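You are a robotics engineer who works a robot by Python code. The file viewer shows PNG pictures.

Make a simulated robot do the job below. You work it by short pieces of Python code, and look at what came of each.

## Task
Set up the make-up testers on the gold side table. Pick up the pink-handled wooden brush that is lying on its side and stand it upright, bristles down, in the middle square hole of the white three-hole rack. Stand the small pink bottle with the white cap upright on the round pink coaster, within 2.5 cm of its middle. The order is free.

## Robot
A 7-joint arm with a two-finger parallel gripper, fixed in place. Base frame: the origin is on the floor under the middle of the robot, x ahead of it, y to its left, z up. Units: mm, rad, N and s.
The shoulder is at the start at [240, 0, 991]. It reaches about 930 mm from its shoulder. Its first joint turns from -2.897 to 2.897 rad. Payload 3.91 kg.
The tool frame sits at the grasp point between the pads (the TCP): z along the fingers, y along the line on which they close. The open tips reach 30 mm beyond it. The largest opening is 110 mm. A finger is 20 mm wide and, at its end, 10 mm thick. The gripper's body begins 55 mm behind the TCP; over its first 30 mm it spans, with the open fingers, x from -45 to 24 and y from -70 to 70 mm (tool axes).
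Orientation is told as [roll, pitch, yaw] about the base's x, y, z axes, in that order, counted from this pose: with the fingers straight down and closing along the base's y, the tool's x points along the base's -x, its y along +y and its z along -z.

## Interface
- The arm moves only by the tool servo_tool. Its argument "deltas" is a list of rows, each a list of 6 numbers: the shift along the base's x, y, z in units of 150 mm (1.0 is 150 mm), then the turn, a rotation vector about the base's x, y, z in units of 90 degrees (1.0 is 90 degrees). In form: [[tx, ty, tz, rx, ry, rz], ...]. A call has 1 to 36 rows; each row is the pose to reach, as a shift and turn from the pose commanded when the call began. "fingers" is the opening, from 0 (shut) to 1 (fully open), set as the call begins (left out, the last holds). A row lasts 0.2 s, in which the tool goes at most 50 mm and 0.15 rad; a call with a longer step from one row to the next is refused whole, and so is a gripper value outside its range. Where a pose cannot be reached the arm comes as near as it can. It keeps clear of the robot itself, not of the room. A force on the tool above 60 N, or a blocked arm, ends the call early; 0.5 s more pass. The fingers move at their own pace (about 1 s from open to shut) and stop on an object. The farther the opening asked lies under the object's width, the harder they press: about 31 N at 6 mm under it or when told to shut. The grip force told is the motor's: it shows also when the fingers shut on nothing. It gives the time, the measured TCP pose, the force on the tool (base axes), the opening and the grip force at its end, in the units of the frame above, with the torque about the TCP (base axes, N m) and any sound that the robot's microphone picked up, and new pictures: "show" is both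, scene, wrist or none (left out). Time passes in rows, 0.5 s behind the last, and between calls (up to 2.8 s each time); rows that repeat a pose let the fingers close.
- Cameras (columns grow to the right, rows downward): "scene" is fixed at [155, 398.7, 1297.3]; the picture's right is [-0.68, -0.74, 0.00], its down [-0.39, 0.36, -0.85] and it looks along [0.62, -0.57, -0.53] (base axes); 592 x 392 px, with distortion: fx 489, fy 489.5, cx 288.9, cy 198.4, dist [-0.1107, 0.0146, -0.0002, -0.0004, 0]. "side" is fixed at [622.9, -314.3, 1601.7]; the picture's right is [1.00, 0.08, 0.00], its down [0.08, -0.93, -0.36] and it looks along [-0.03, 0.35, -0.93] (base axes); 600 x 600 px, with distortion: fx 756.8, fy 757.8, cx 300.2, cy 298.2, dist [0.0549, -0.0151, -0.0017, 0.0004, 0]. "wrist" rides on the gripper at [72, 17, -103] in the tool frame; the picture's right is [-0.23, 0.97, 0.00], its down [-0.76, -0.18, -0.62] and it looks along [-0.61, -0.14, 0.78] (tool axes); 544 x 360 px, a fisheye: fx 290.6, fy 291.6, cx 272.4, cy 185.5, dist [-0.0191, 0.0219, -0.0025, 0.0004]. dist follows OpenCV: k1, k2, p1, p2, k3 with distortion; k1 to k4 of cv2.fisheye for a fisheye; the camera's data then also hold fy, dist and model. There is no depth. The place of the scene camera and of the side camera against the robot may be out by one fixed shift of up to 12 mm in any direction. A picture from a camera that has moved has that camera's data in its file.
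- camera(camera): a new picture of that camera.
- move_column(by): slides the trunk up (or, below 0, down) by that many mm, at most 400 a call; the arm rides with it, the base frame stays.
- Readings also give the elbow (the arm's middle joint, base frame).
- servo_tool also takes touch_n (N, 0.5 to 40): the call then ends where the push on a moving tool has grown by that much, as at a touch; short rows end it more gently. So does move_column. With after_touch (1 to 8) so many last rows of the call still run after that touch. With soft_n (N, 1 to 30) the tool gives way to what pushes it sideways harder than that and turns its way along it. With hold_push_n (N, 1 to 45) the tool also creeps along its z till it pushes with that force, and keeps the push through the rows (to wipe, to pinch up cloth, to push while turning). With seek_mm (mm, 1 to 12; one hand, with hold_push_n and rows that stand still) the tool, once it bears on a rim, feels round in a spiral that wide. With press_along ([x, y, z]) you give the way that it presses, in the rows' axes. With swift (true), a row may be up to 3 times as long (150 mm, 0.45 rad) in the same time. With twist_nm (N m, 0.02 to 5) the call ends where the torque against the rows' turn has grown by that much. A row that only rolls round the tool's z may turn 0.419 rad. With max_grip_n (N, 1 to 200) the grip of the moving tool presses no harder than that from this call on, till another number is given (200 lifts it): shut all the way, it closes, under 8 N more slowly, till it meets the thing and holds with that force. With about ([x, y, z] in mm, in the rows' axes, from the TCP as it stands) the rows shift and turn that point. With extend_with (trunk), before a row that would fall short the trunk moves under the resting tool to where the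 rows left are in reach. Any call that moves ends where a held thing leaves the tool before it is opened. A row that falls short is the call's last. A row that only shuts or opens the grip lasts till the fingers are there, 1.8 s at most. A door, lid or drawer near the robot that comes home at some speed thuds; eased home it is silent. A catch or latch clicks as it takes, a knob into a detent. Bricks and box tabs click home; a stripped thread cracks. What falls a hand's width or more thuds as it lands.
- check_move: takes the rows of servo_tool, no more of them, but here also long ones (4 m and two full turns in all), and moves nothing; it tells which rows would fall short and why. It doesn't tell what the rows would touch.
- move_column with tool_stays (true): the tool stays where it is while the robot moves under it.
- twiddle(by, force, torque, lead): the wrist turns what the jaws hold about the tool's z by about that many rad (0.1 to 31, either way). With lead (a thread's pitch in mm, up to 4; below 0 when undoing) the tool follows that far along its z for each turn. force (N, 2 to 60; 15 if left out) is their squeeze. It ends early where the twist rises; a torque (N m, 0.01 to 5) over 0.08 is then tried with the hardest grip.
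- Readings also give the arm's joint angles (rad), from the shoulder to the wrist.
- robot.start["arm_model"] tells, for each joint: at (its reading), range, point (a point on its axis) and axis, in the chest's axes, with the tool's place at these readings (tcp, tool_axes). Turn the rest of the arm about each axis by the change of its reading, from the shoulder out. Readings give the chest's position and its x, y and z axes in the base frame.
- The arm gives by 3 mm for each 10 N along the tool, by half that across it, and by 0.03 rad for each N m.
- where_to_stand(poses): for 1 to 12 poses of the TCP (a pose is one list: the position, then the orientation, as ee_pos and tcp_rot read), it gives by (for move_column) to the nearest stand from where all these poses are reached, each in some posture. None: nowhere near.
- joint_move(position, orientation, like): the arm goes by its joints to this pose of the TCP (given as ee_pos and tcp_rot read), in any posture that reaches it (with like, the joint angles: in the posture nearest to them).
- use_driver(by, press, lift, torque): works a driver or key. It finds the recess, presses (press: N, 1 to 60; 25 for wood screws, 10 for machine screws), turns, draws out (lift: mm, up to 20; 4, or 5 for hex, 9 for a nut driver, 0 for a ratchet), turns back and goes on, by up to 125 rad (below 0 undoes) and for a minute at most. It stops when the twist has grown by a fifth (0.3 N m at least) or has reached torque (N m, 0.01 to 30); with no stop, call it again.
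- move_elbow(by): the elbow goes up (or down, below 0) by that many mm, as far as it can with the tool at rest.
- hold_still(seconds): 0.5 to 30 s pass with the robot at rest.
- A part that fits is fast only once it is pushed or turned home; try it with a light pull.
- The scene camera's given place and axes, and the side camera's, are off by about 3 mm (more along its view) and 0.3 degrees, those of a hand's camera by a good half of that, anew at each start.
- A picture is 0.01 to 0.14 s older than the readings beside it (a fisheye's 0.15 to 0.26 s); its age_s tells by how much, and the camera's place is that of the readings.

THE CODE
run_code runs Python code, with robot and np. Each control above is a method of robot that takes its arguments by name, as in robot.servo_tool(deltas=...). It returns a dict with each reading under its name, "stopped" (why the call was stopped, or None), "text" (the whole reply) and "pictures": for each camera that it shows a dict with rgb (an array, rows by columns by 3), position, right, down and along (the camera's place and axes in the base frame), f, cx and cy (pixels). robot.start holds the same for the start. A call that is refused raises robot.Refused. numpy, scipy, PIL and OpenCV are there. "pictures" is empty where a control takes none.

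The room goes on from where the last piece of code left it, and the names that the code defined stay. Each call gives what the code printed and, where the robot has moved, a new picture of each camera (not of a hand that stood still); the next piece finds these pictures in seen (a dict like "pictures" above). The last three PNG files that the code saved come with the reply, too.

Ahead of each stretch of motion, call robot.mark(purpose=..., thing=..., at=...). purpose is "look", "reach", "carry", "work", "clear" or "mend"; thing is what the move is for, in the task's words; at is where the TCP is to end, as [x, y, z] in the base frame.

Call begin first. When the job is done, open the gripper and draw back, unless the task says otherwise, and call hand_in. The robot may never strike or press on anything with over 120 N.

Request:
begin()

```text
The code runs in /workdir/runs/start0.
time_s: 0.0
ee_pos: [653.6, 133.3, 986.4]
tcp_rot: [-0.001, 0.0, 0.001]
wrist_force: [-0.1, -0.4, 0.5]
ft_torque: [0.0, -0.04, 0.0]
grip_width: 109.9
finger_force: 0.1
joint angles: [0.742, 2.007, -1.333, 1.892, -1.082, 1.639, -1.92]
elbow: [501.9, -191.8, 1150.7]
trunk travel left (down, up): [-506.0, 176.0]
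chest position: [139.9, -0.8, 992.0]
chest axes: [[1.0, 0.0, 0.0], [0.0, 1.0, 0.0], [0.0, 0.0, 1.0]]
at 0 s; pictures: scene, wrist, side
```

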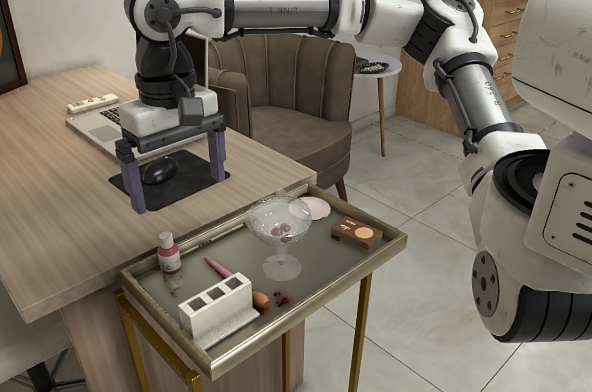

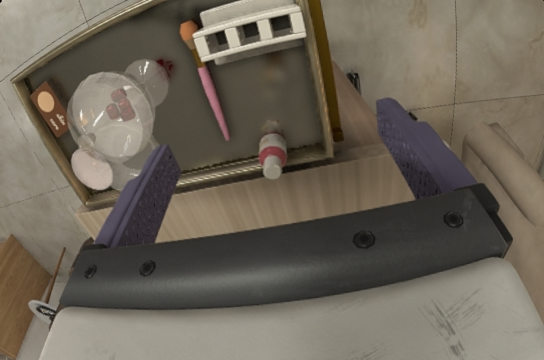

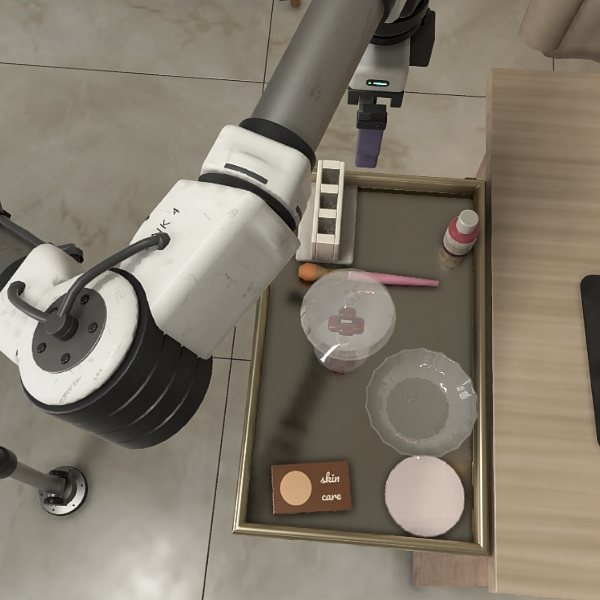

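```python
import cv2, json
from PIL import Image
st=robot.start
print({k:v for k,v in st.items() if k not in('pictures','text')})
for k,p in st['pictures'].items():
    print(k,{a:b for a,b in p.items() if a!='rgb'})
P0=st['pictures']
def crop(p,box,s,name):
    im=Image.fromarray(p['rgb'] if isinstance(p,dict) else p).crop(box)
    im=im.resize((im.width*s,im.height*s),Image.BICUBIC); im.save(name)
crop(P0['scene'],(110,170,420,392),4,'a.png')
crop(P0['side'],(260,140,500,380),5,'b.png')
crop(P0['wrist'],(0,0,360,230),4,'c.png')
```

```text
{'stopped': None, 'time_s': 0.0, 'ee_pos': [653.6, 133.3, 986.4], 'tcp_rot': [-0.001, 0.0, 0.001], 'wrist_force': [-0.1, -0.4, 0.5], 'ft_torque': [0.0, -0.04, 0.0], 'grip_width': 109.9, 'finger_force': 0.1, 'joint angles': [0.742, 2.007, -1.333, 1.892, -1.082, 1.639, -1.92], 'elbow': [501.9, -191.8, 1150.7], 'trunk travel left (down, up)': [-506.0, 176.0], 'chest position': [139.9, -0.8, 992.0], 'chest axes': [[1.0, 0.0, 0.0], [0.0, 1.0, 0.0], [0.0, 0.0, 1.0]], 'arm_model': {'at': [0.74107, 2.00678, -1.33291, 1.89246, -1.08245, 1.63939, -1.92004], 'range': [[-2.86234, 2.86234], [-1.15192, 2.16421], [-2.56563, 2.56563], [0.03491, 2.56563], [-2.86234, 2.86234], [-2.00713, 2.00713], [-3.00197, 3.00197]], 'point': [[100.0, 0.0, 100.0], [100.0, 0.0, 0.0], [172.2, -66.1, 45.6], [361.3, -192.6, 159.6], [429.5, -96.4, 184.0], [513.1, 133.1, 201.0], [513.1, 133.2, 131.0]], 'axis': [[0.0, 0.0, -1.0], [-0.675, -0.7378, 0.0], [0.6688, -0.6119, 0.4223], [-0.4619, 0.1031, 0.8809], [0.3413, 0.9374, 0.0692], [-0.9397, 0.3421, -0.0001], [0.0003, 0.0005, -1.0]], 'slides': [False, False, False, False, False, False, False], 'tcp': [513.1, 133.2, -4.0], 'tool_axes': [[-1.0, -0.0001, -0.0003], [-0.0001, 1.0, 0.0005], [0.0003, 0.0005, -1.0]]}}
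scene {'position': array([ 155. ,  398.7, 1297.3]), 'right': array([-0.6769, -0.7361,  0.    ]), 'down': array([-0.3902,  0.3588, -0.8479]), 'along': array([ 0.6242, -0.5739, -0.5301]), 'f': 489.0, 'cx': 288.9, 'cy': 198.4, 'fy': 489.5, 'dist': array([-0.1107,  0.0146, -0.0002, -0.0004,  0.    ]), 'model': 'radial', 'age_s': 0.117}
wrist {'position': array([ 581.6,  149.8, 1091. ]), 'right': array([0.2275, 0.9738, 0.0016]), 'down': array([ 0.7612, -0.1788,  0.6233]), 'along': array([ 0.6073, -0.1405, -0.7819]), 'f': 290.6, 'cx': 272.4, 'cy': 185.5, 'fy': 291.6, 'dist': array([-0.0191,  0.0219, -0.0025,  0.0004]), 'model': 'fisheye', 'age_s': 0.213}
side {'position': array([ 622.9, -314.3, 1601.7]), 'right': array([0.9967, 0.0815, 0.    ]), 'down': array([ 0.0762, -0.9316, -0.3554]), 'along': array([-0.029 ,  0.3543, -0.9347]), 'f': 756.8, 'cx': 300.2, 'cy': 298.2, 'fy': 757.8, 'dist': array([ 0.0549, -0.0151, -0.0017,  0.0004,  0.    ]), 'model': 'radial', 'age_s': 0.104}
at 0 s; pictures: a.png, b.png, c.png
```

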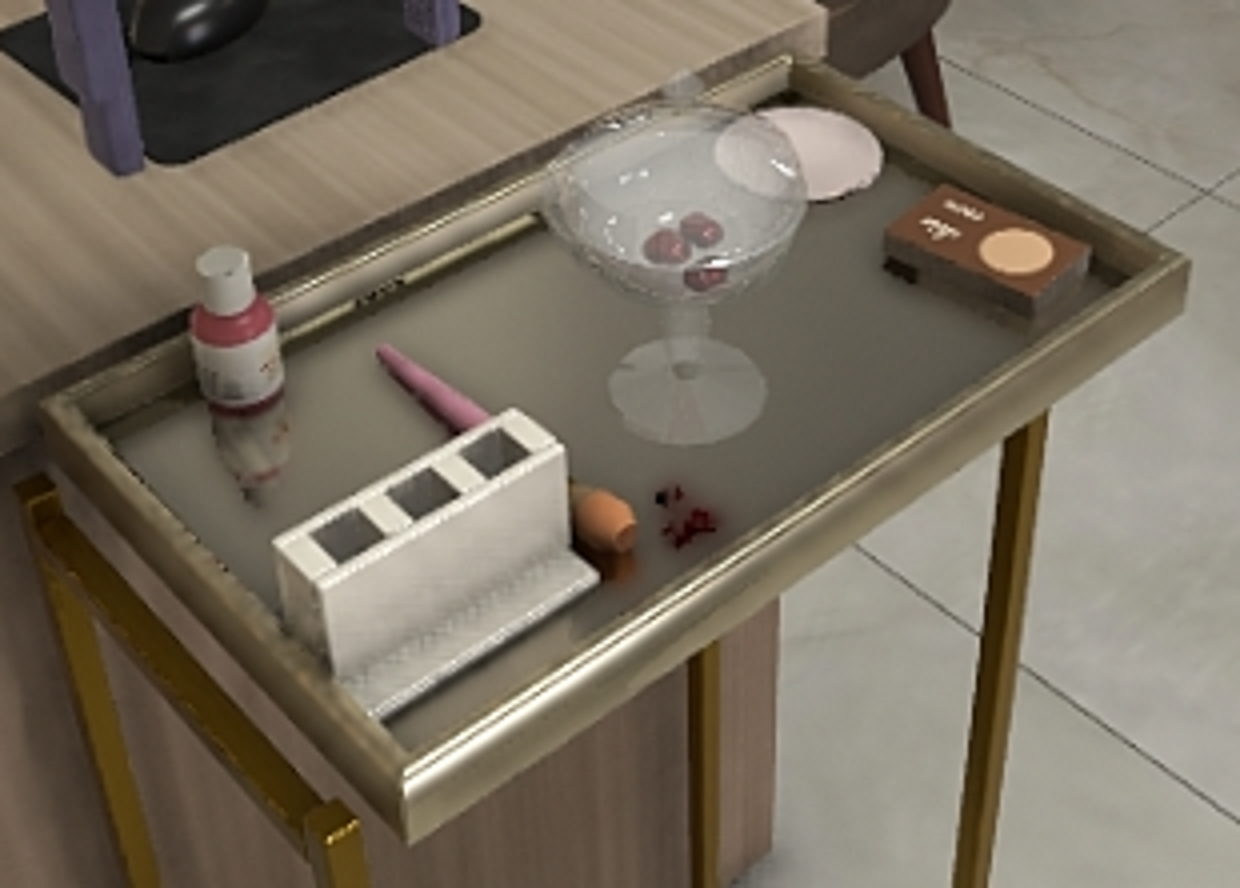

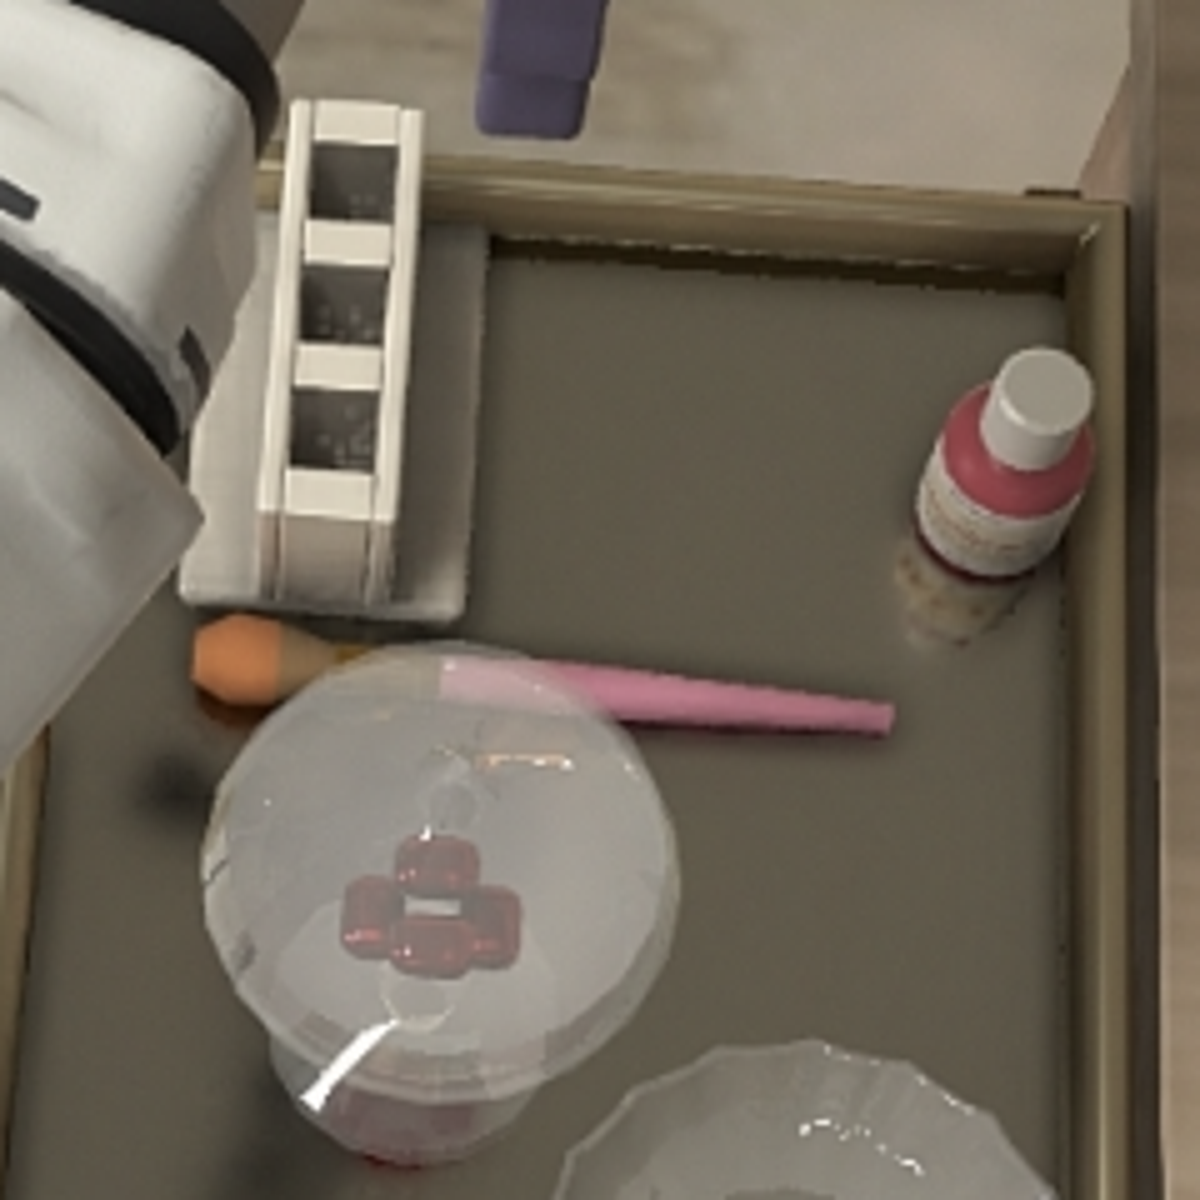

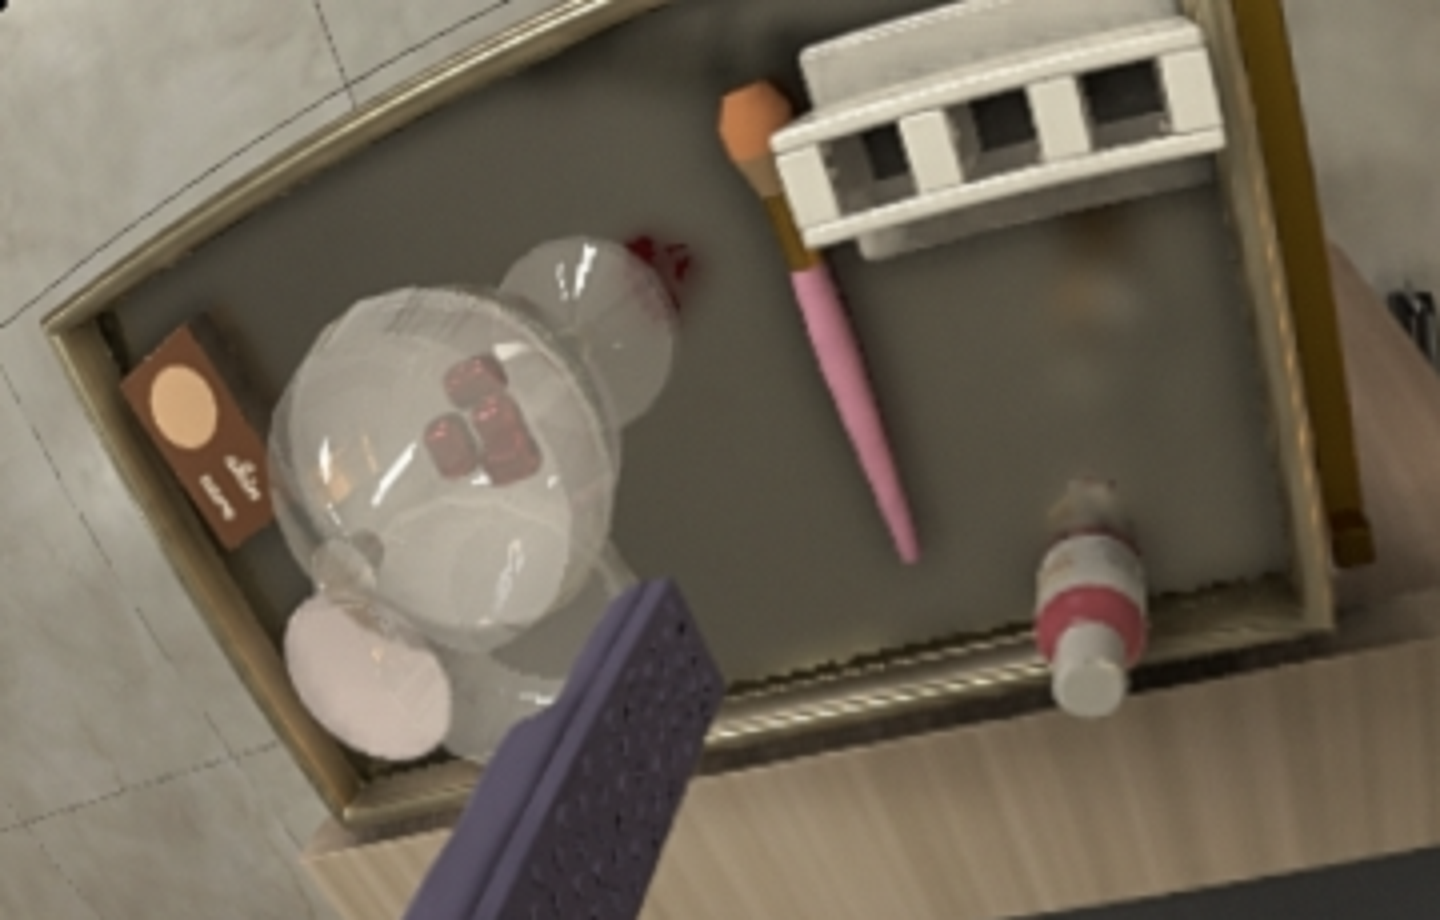

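```python
from scipy.spatial.transform import Rotation as Rot
from scipy.optimize import least_squares
np.set_printoptions(precision=3,suppress=True)
def KD(p): return np.array([[p['f'],0,p['cx']],[0,p.get('fy',p['f']),p['cy']],[0,0,1.]]),np.array(p['dist'],float)
def RC(p): return np.array([p['right'],p['down'],p['along']],float)
def ray(p,u,v):
    K,D=KD(p); pt=np.array([[[u,v]]],float)
    if p['model']=='fisheye': n=cv2.fisheye.undistortPoints(pt,K,D.reshape(4,1))[0,0]
    else: n=cv2.undistortPointsIter(pt,K,D,None,None,(3,100,1e-9))[0,0]
    d=RC(p).T@np.array([n[0],n[1],1]); return np.array(p['position'],float),d/np.linalg.norm(d)
def proj(p,X):
    X=np.atleast_2d(np.array(X,float)); K,D=KD(p)
    Xc=(X-np.array(p['position']))@RC(p).T
    if p['model']=='fisheye': o=cv2.fisheye.projectPoints(Xc.reshape(-1,1,3),np.zeros(3),np.zeros(3),K,D.reshape(4,1))[0]
    else: o=cv2.projectPoints(Xc.reshape(-1,1,3),np.zeros(3),np.zeros(3),K,D)[0]
    return o.reshape(-1,2)
def onz(p,u,v,z):
    o,d=ray(p,u,v); return o+d*(z-o[2])/d[2]
def tri(obs):
    A=np.zeros((3,3));b=np.zeros(3);R=[]
    for p,u,v in obs:
        o,d=ray(p,u,v);M=np.eye(3)-np.outer(d,d);A+=M;b+=M@o;R.append((o,M))
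    X=np.linalg.solve(A,b); return X,[round(float(np.linalg.norm(M@(X-o))),1) for o,M in R]
def avgpic(cam,n=6):
    ims=[]
    for i in range(n):
        p=robot.camera(camera=cam)['pictures'][cam]; ims.append(p['rgb'].astype(float))
    q=dict(p); q['rgb']=np.clip(np.mean(ims,0),0,255).astype(np.uint8); return q
def gcrop(p,box,s,name,pts=None,step=10,gamma=1.0):
    a=p['rgb']
    if gamma!=1: a=(255*(a/255.)**gamma).astype(np.uint8)
    x0,y0,x1,y1=box
    im=cv2.resize(a[y0:y1,x0:x1],None,fx=s,fy=s,interpolation=cv2.INTER_CUBIC).copy()
    for x in range((x0//step+1)*step,x1,step):
        X=int((x-x0+.5)*s); cv2.line(im,(X,0),(X,8),(0,255,255),1); cv2.putText(im,str(x),(X-12,20),0,0.4,(0,255,255),1)
    for y in range((y0//step+1)*step,y1,step):
        Y=int((y-y0+.5)*s); cv2.line(im,(0,Y),(8,Y),(0,255,255),1); cv2.putText(im,str(y),(10,Y+4),0,0.4,(0,255,255),1)
    if pts is not None:
        for u,v in pts:
            cv2.circle(im,(int(round((u-x0+.5)*s)),int(round((v-y0+.5)*s))),2,(0,255,0),-1)
    Image.fromarray(im).save(name)
A0={c:avgpic(c) for c in('scene','side','wrist')}
gcrop(A0['scene'],(150,220,290,360),9,'a.png')
gcrop(A0['side'],(285,150,385,295),9,'b.png')
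gcrop(A0['wrist'],(170,0,320,100),9,'c.png')
```

```text
at 0 s; pictures: a.png, b.png, c.png
```

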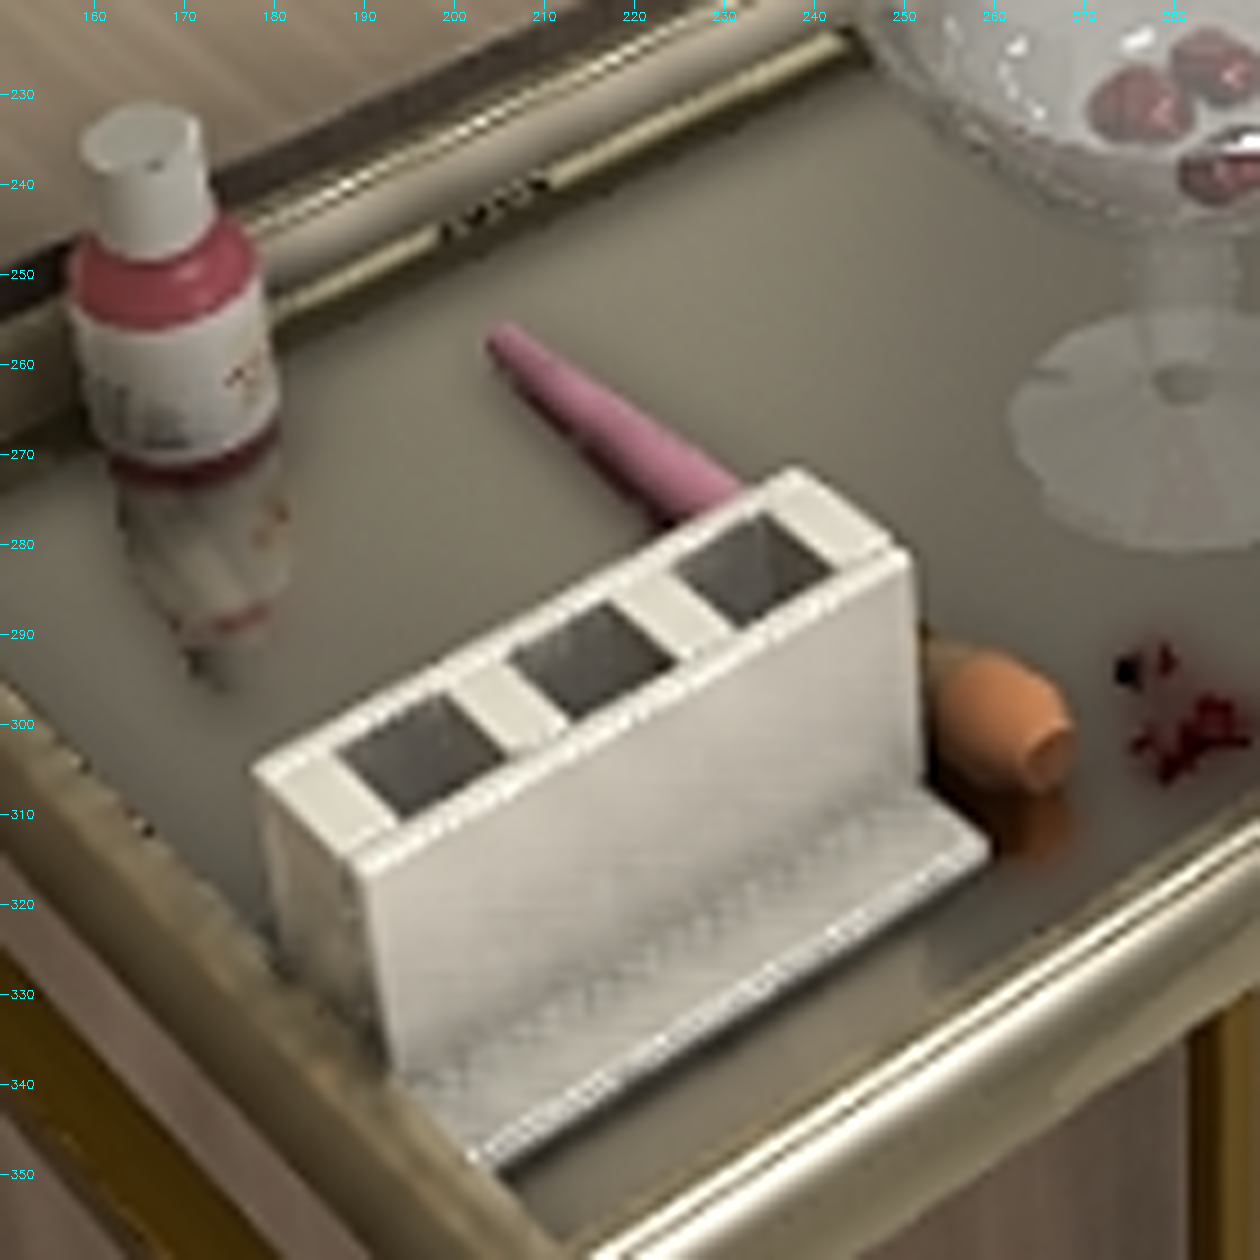

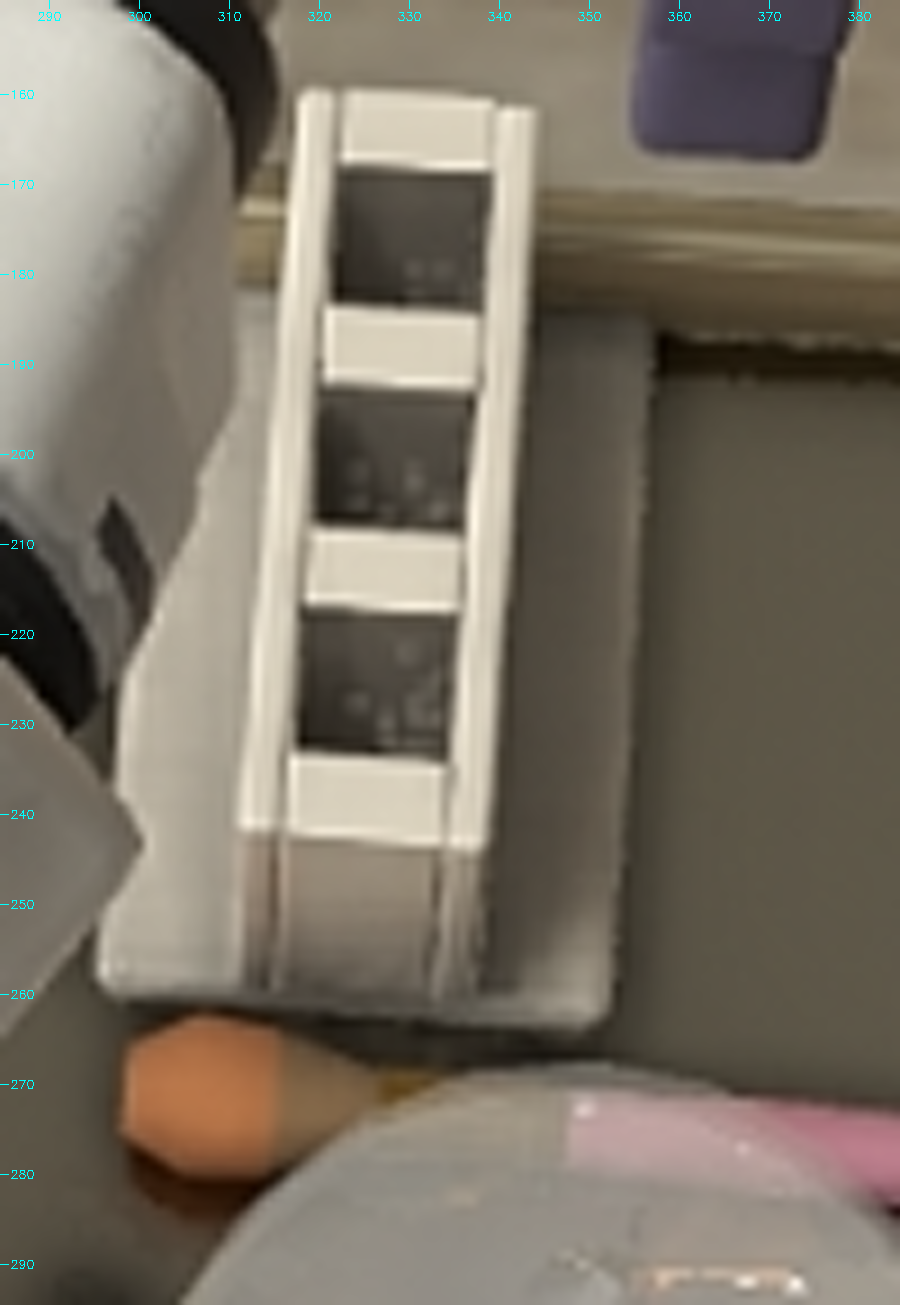

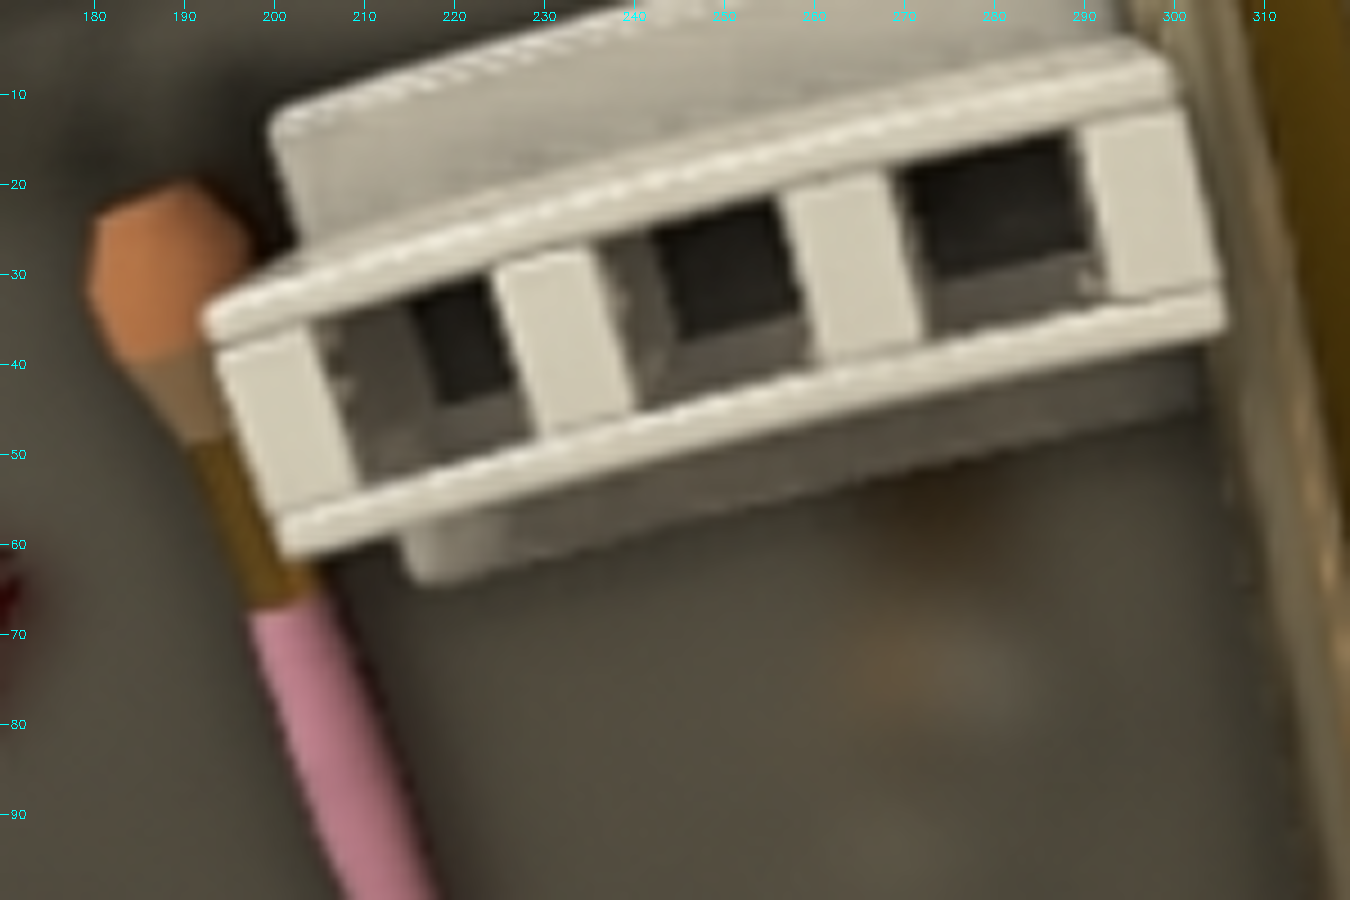

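```python
def cv(box,s,pts): return [(box[0]+x/s-.5,box[1]+y/s-.5) for x,y in pts]
# order: (+x,+y),(+x,-y),(-x,-y),(-x,+y)
sc=cv((150,220),9,[(335,752),(447,692),(512,755),(402,820),(506,657),(612,598),(680,660),(574,722),(671,568),(768,511),(836,570),(740,628)])
sd=cv((285,150),9,[(493,172),(482,311),(329,304),(338,166),(475,391),(464,534),(311,527),(320,383),(457,614),(448,761),(294,751),(303,607)])
wr=cv((170,0),9,[(1110,298),(925,340),(890,168),(1078,130),(815,366),(637,410),(593,243),(778,194),(535,438),(360,488),(312,322),(490,270)])
for a,b,c in zip(sc,sd,wr):
    print(tri([(A0['scene'],*a),(A0['side'],*b),(A0['wrist'],*c)]),tri([(A0['scene'],*a),(A0['side'],*b)]))
gcrop(A0['side'],(340,190,500,310),8,'a.png')
gcrop(A0['wrist'],(170,50,350,190),8,'b.png')
gcrop(A0['scene'],(100,90,250,225),8,'c.png')
```

```text
(array([630.065, 160.398, 799.914]), [1.0, 1.4, 2.2]) (array([631.507, 160.591, 799.483]), [0.1, 0.1])
(array([630.099, 139.389, 799.704]), [0.6, 1.3, 1.8]) (array([631.298, 139.348, 799.383]), [0.1, 0.1])
(array([610.172, 139.752, 799.713]), [1.3, 1.2, 1.8]) (array([611.426, 139.409, 799.33 ]), [0.7, 0.7])
(array([610.094, 160.607, 799.55 ]), [1.3, 0.9, 1.5]) (array([611.136, 160.57 , 799.161]), [0.7, 0.7])
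(array([630.145, 127.311, 799.897]), [0.9, 1.1, 1.8]) (array([631.32 , 127.414, 799.528]), [0.1, 0.1])
(array([630.105, 106.439, 799.762]), [0.8, 1.1, 1.7]) (array([631.244, 106.103, 799.595]), [0.1, 0.1])
(array([610.272, 106.601, 799.362]), [1.2, 1.2, 1.8]) (array([611.437, 106.132, 799.123]), [0.6, 0.6])
(array([609.983, 127.719, 799.56 ]), [1.3, 1.0, 1.6]) (array([611.091, 127.546, 799.191]), [0.7, 0.7])
(array([630.005,  94.617, 799.533]), [0.6, 1.0, 1.5]) (array([630.985,  94.314, 799.41 ]), [0.0, 0.0])
(array([630.271,  73.656, 799.379]), [0.9, 1.1, 1.8]) (array([631.394,  73.239, 799.312]), [0.2, 0.2])
(array([610.275,  74.068, 799.203]), [1.4, 1.3, 2.1]) (array([611.627,  73.511, 799.004]), [0.6, 0.6])
(array([610.032,  94.785, 799.256]), [1.1, 1.2, 1.7]) (array([611.138,  94.235, 799.109]), [0.5, 0.5])
at 0 s; pictures: a.png, b.png, c.png
```

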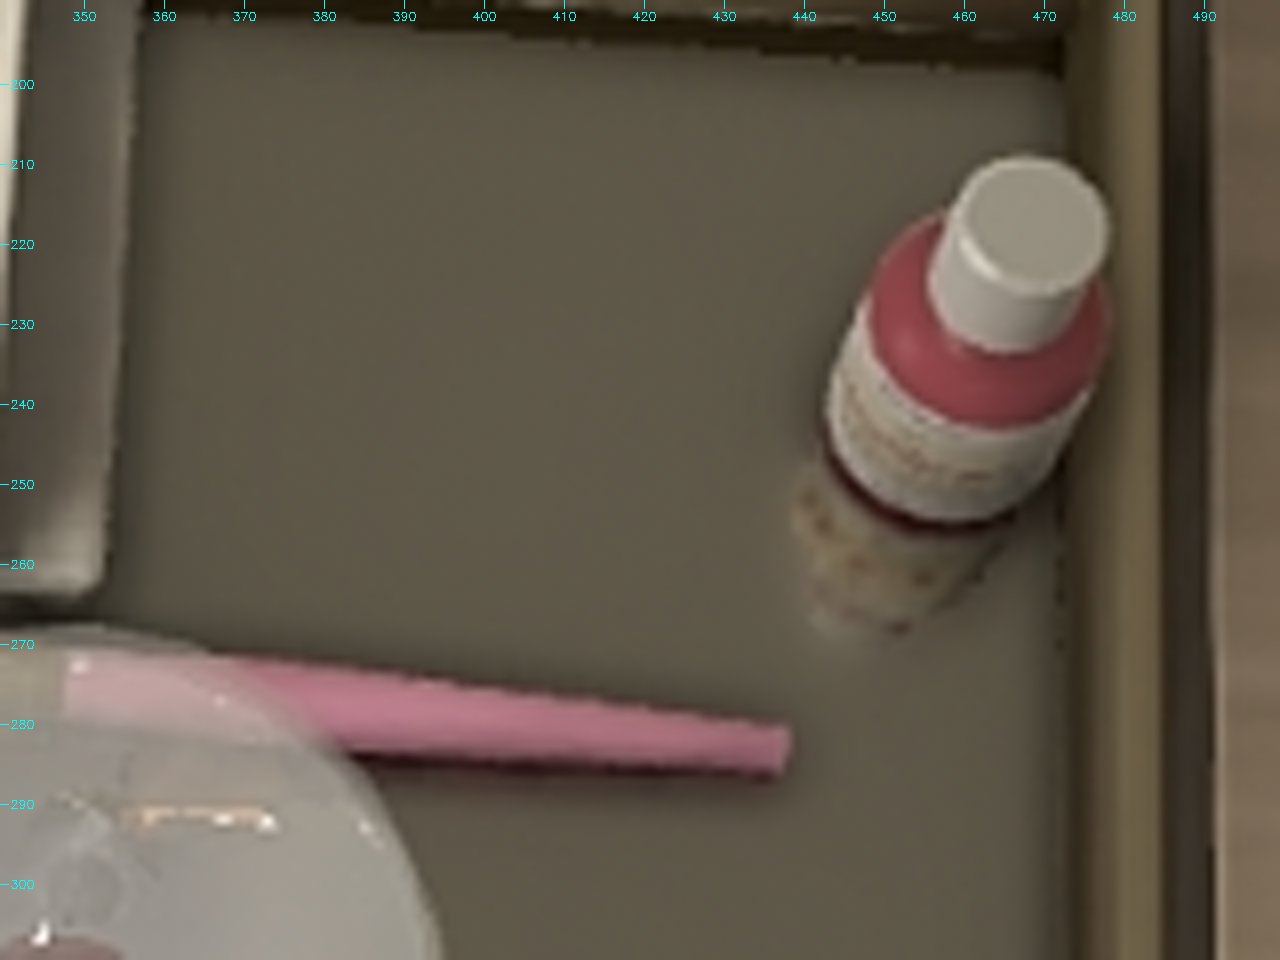

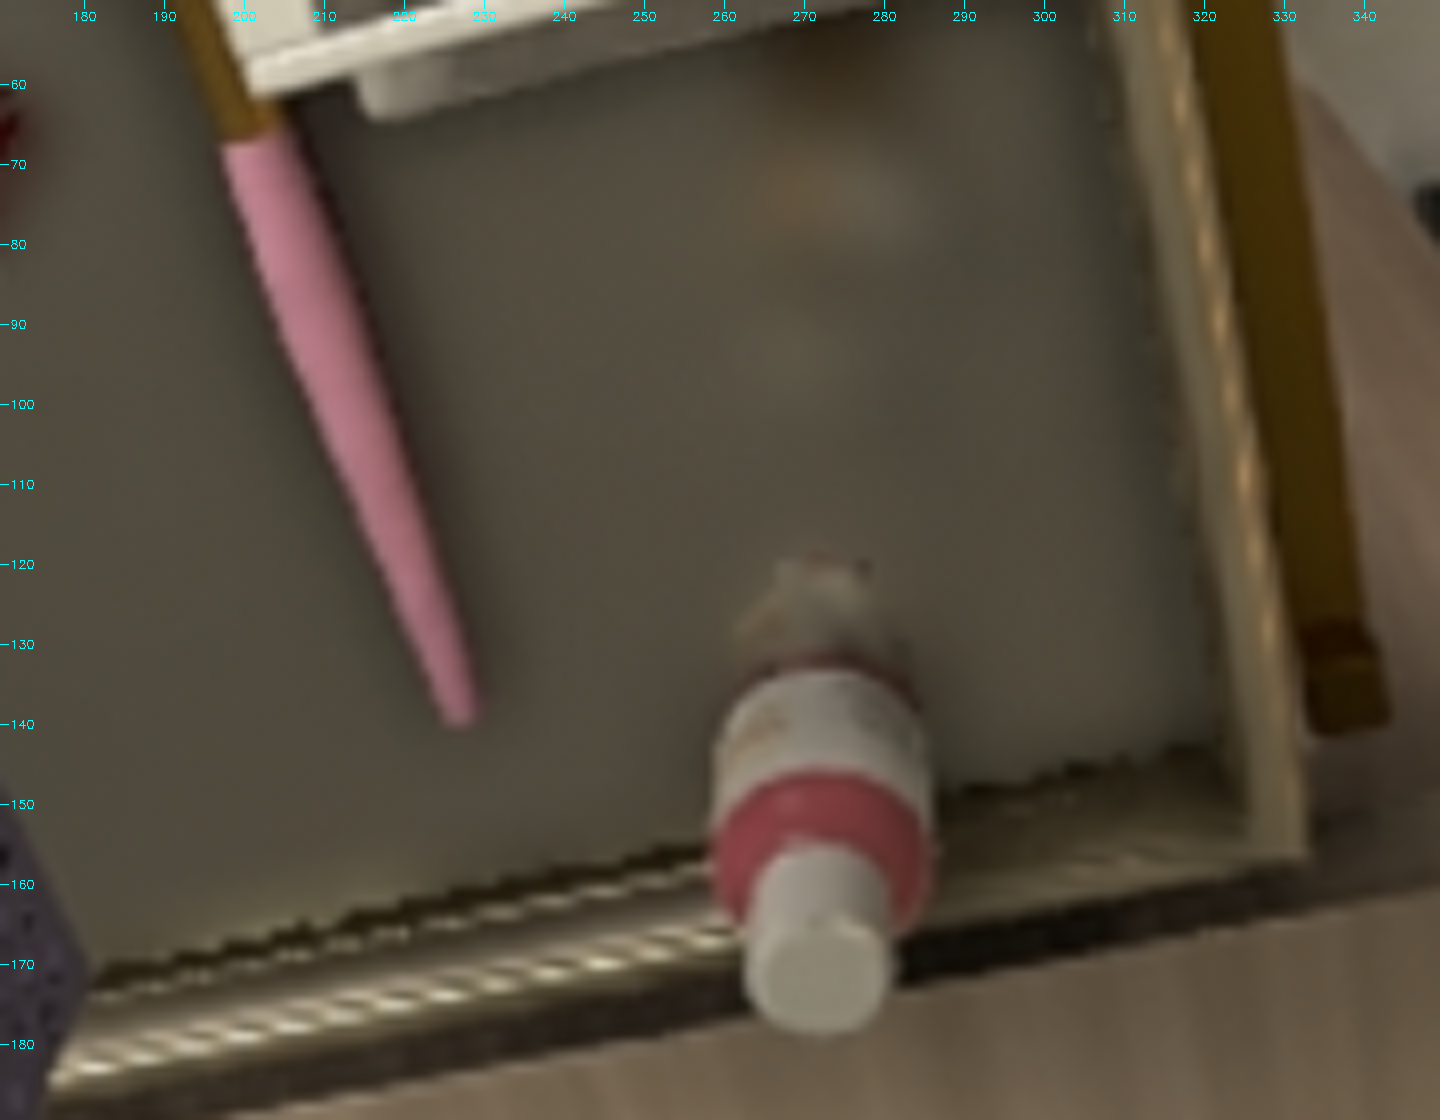

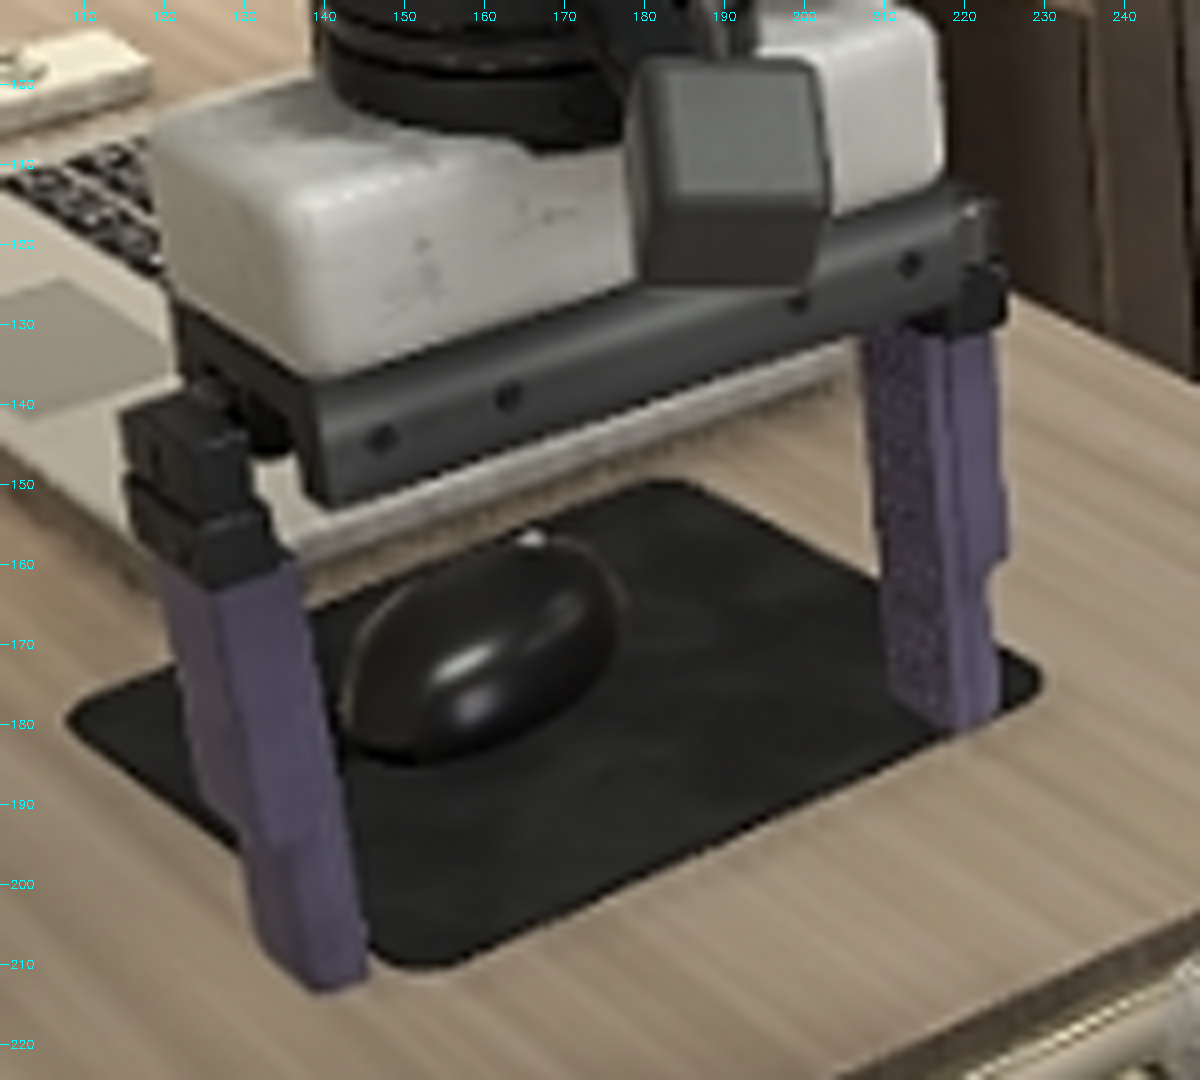

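```python
S,D_,W=A0['scene'],A0['side'],A0['wrist']
def c1(box,s,pt): return cv(box,s,[pt])[0]
print('brush end',tri([(S,*c1((150,220),9,(497,335))),(D_,*c1((340,190),8,(790,751))),(W,*c1((170,50),8,(461,723)))]))
print('bristle tip',tri([(S,*c1((150,220),9,(1049,758))),(D_,*c1((285,150),9,(122,1090))),(W,*c1((170,0),9,(143,198)))]))
print('cap top',tri([(S,*c1((150,220),9,(141,137))),(D_,*c1((340,190),8,(1030,223))),(W,*c1((170,50),8,(820,975)))]))
print('ferrule/pink',tri([(D_,*c1((340,190),8,(64,683))),(W,*c1((170,50),8,(256,143)))]))
def toolR(rpy): return Rot.from_euler('xyz',rpy).as_matrix()@np.diag([-1.,1,-1])
tcp=np.array(st['ee_pos']);R=toolR(st['tcp_rot'])
fp=[tcp+R@np.array([x,y,30]) for x in(-10,10) for y in(-65,-55,55,65)]
gcrop(S,(100,140,250,225),8,'a.png',proj(S,fp))
gcrop(D_,(330,90,410,190),8,'b.png',proj(D_,fp))
gcrop(W,(100,70,460,230),4,'c.png',proj(W,fp))
```

```text
brush end (array([761.86 ,  44.565, 743.111]), [1.9, 0.9, 2.3])
bristle tip (array([590.84 ,  45.193, 750.855]), [1.5, 1.3, 1.6])
cap top (array([784.15 , 103.063, 807.886]), [2.4, 1.1, 3.1])
ferrule/pink (array([651.27 ,  45.268, 745.53 ]), [0.3, 0.3])
at 0 s; pictures: a.png, b.png, c.png
```

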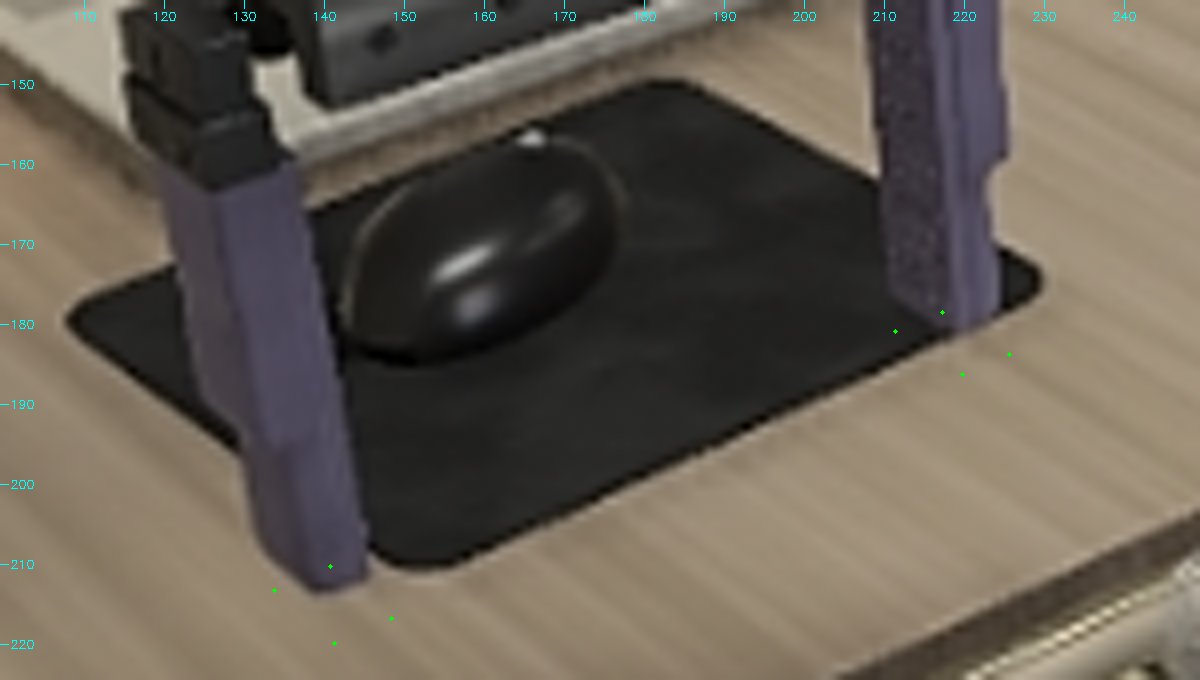

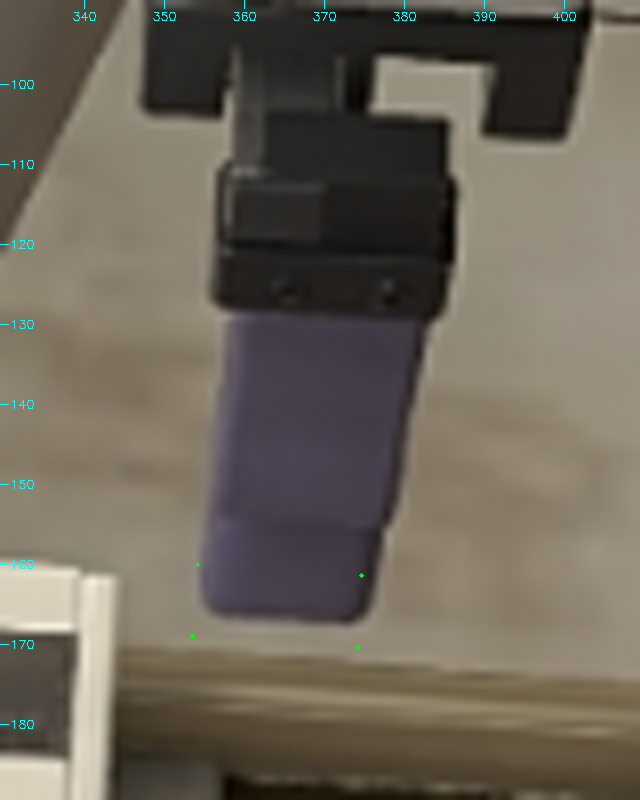

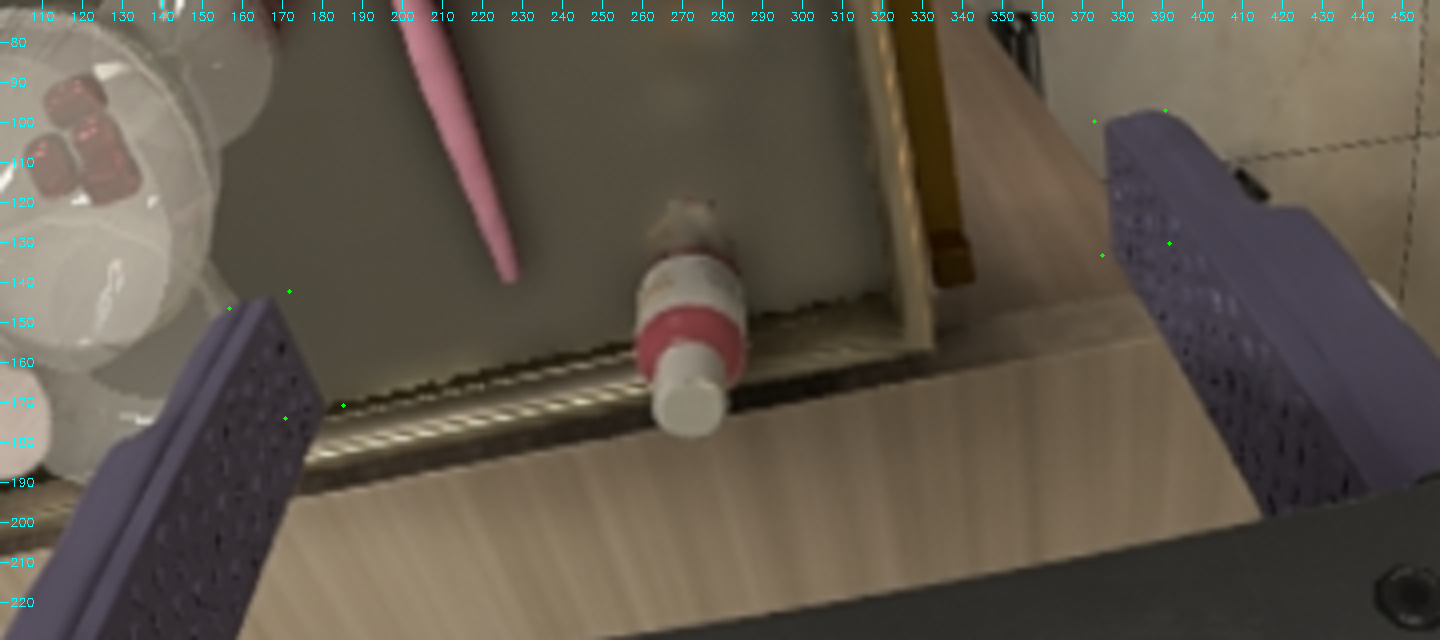

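```python
gcrop(S,(225,175,365,290),9,'a.png')
gcrop(D_,(285,255,505,565),4,'b.png')
gcrop(W,(50,45,200,205),7,'c.png')
```

```text
at 0 s; pictures: a.png, b.png, c.png
```

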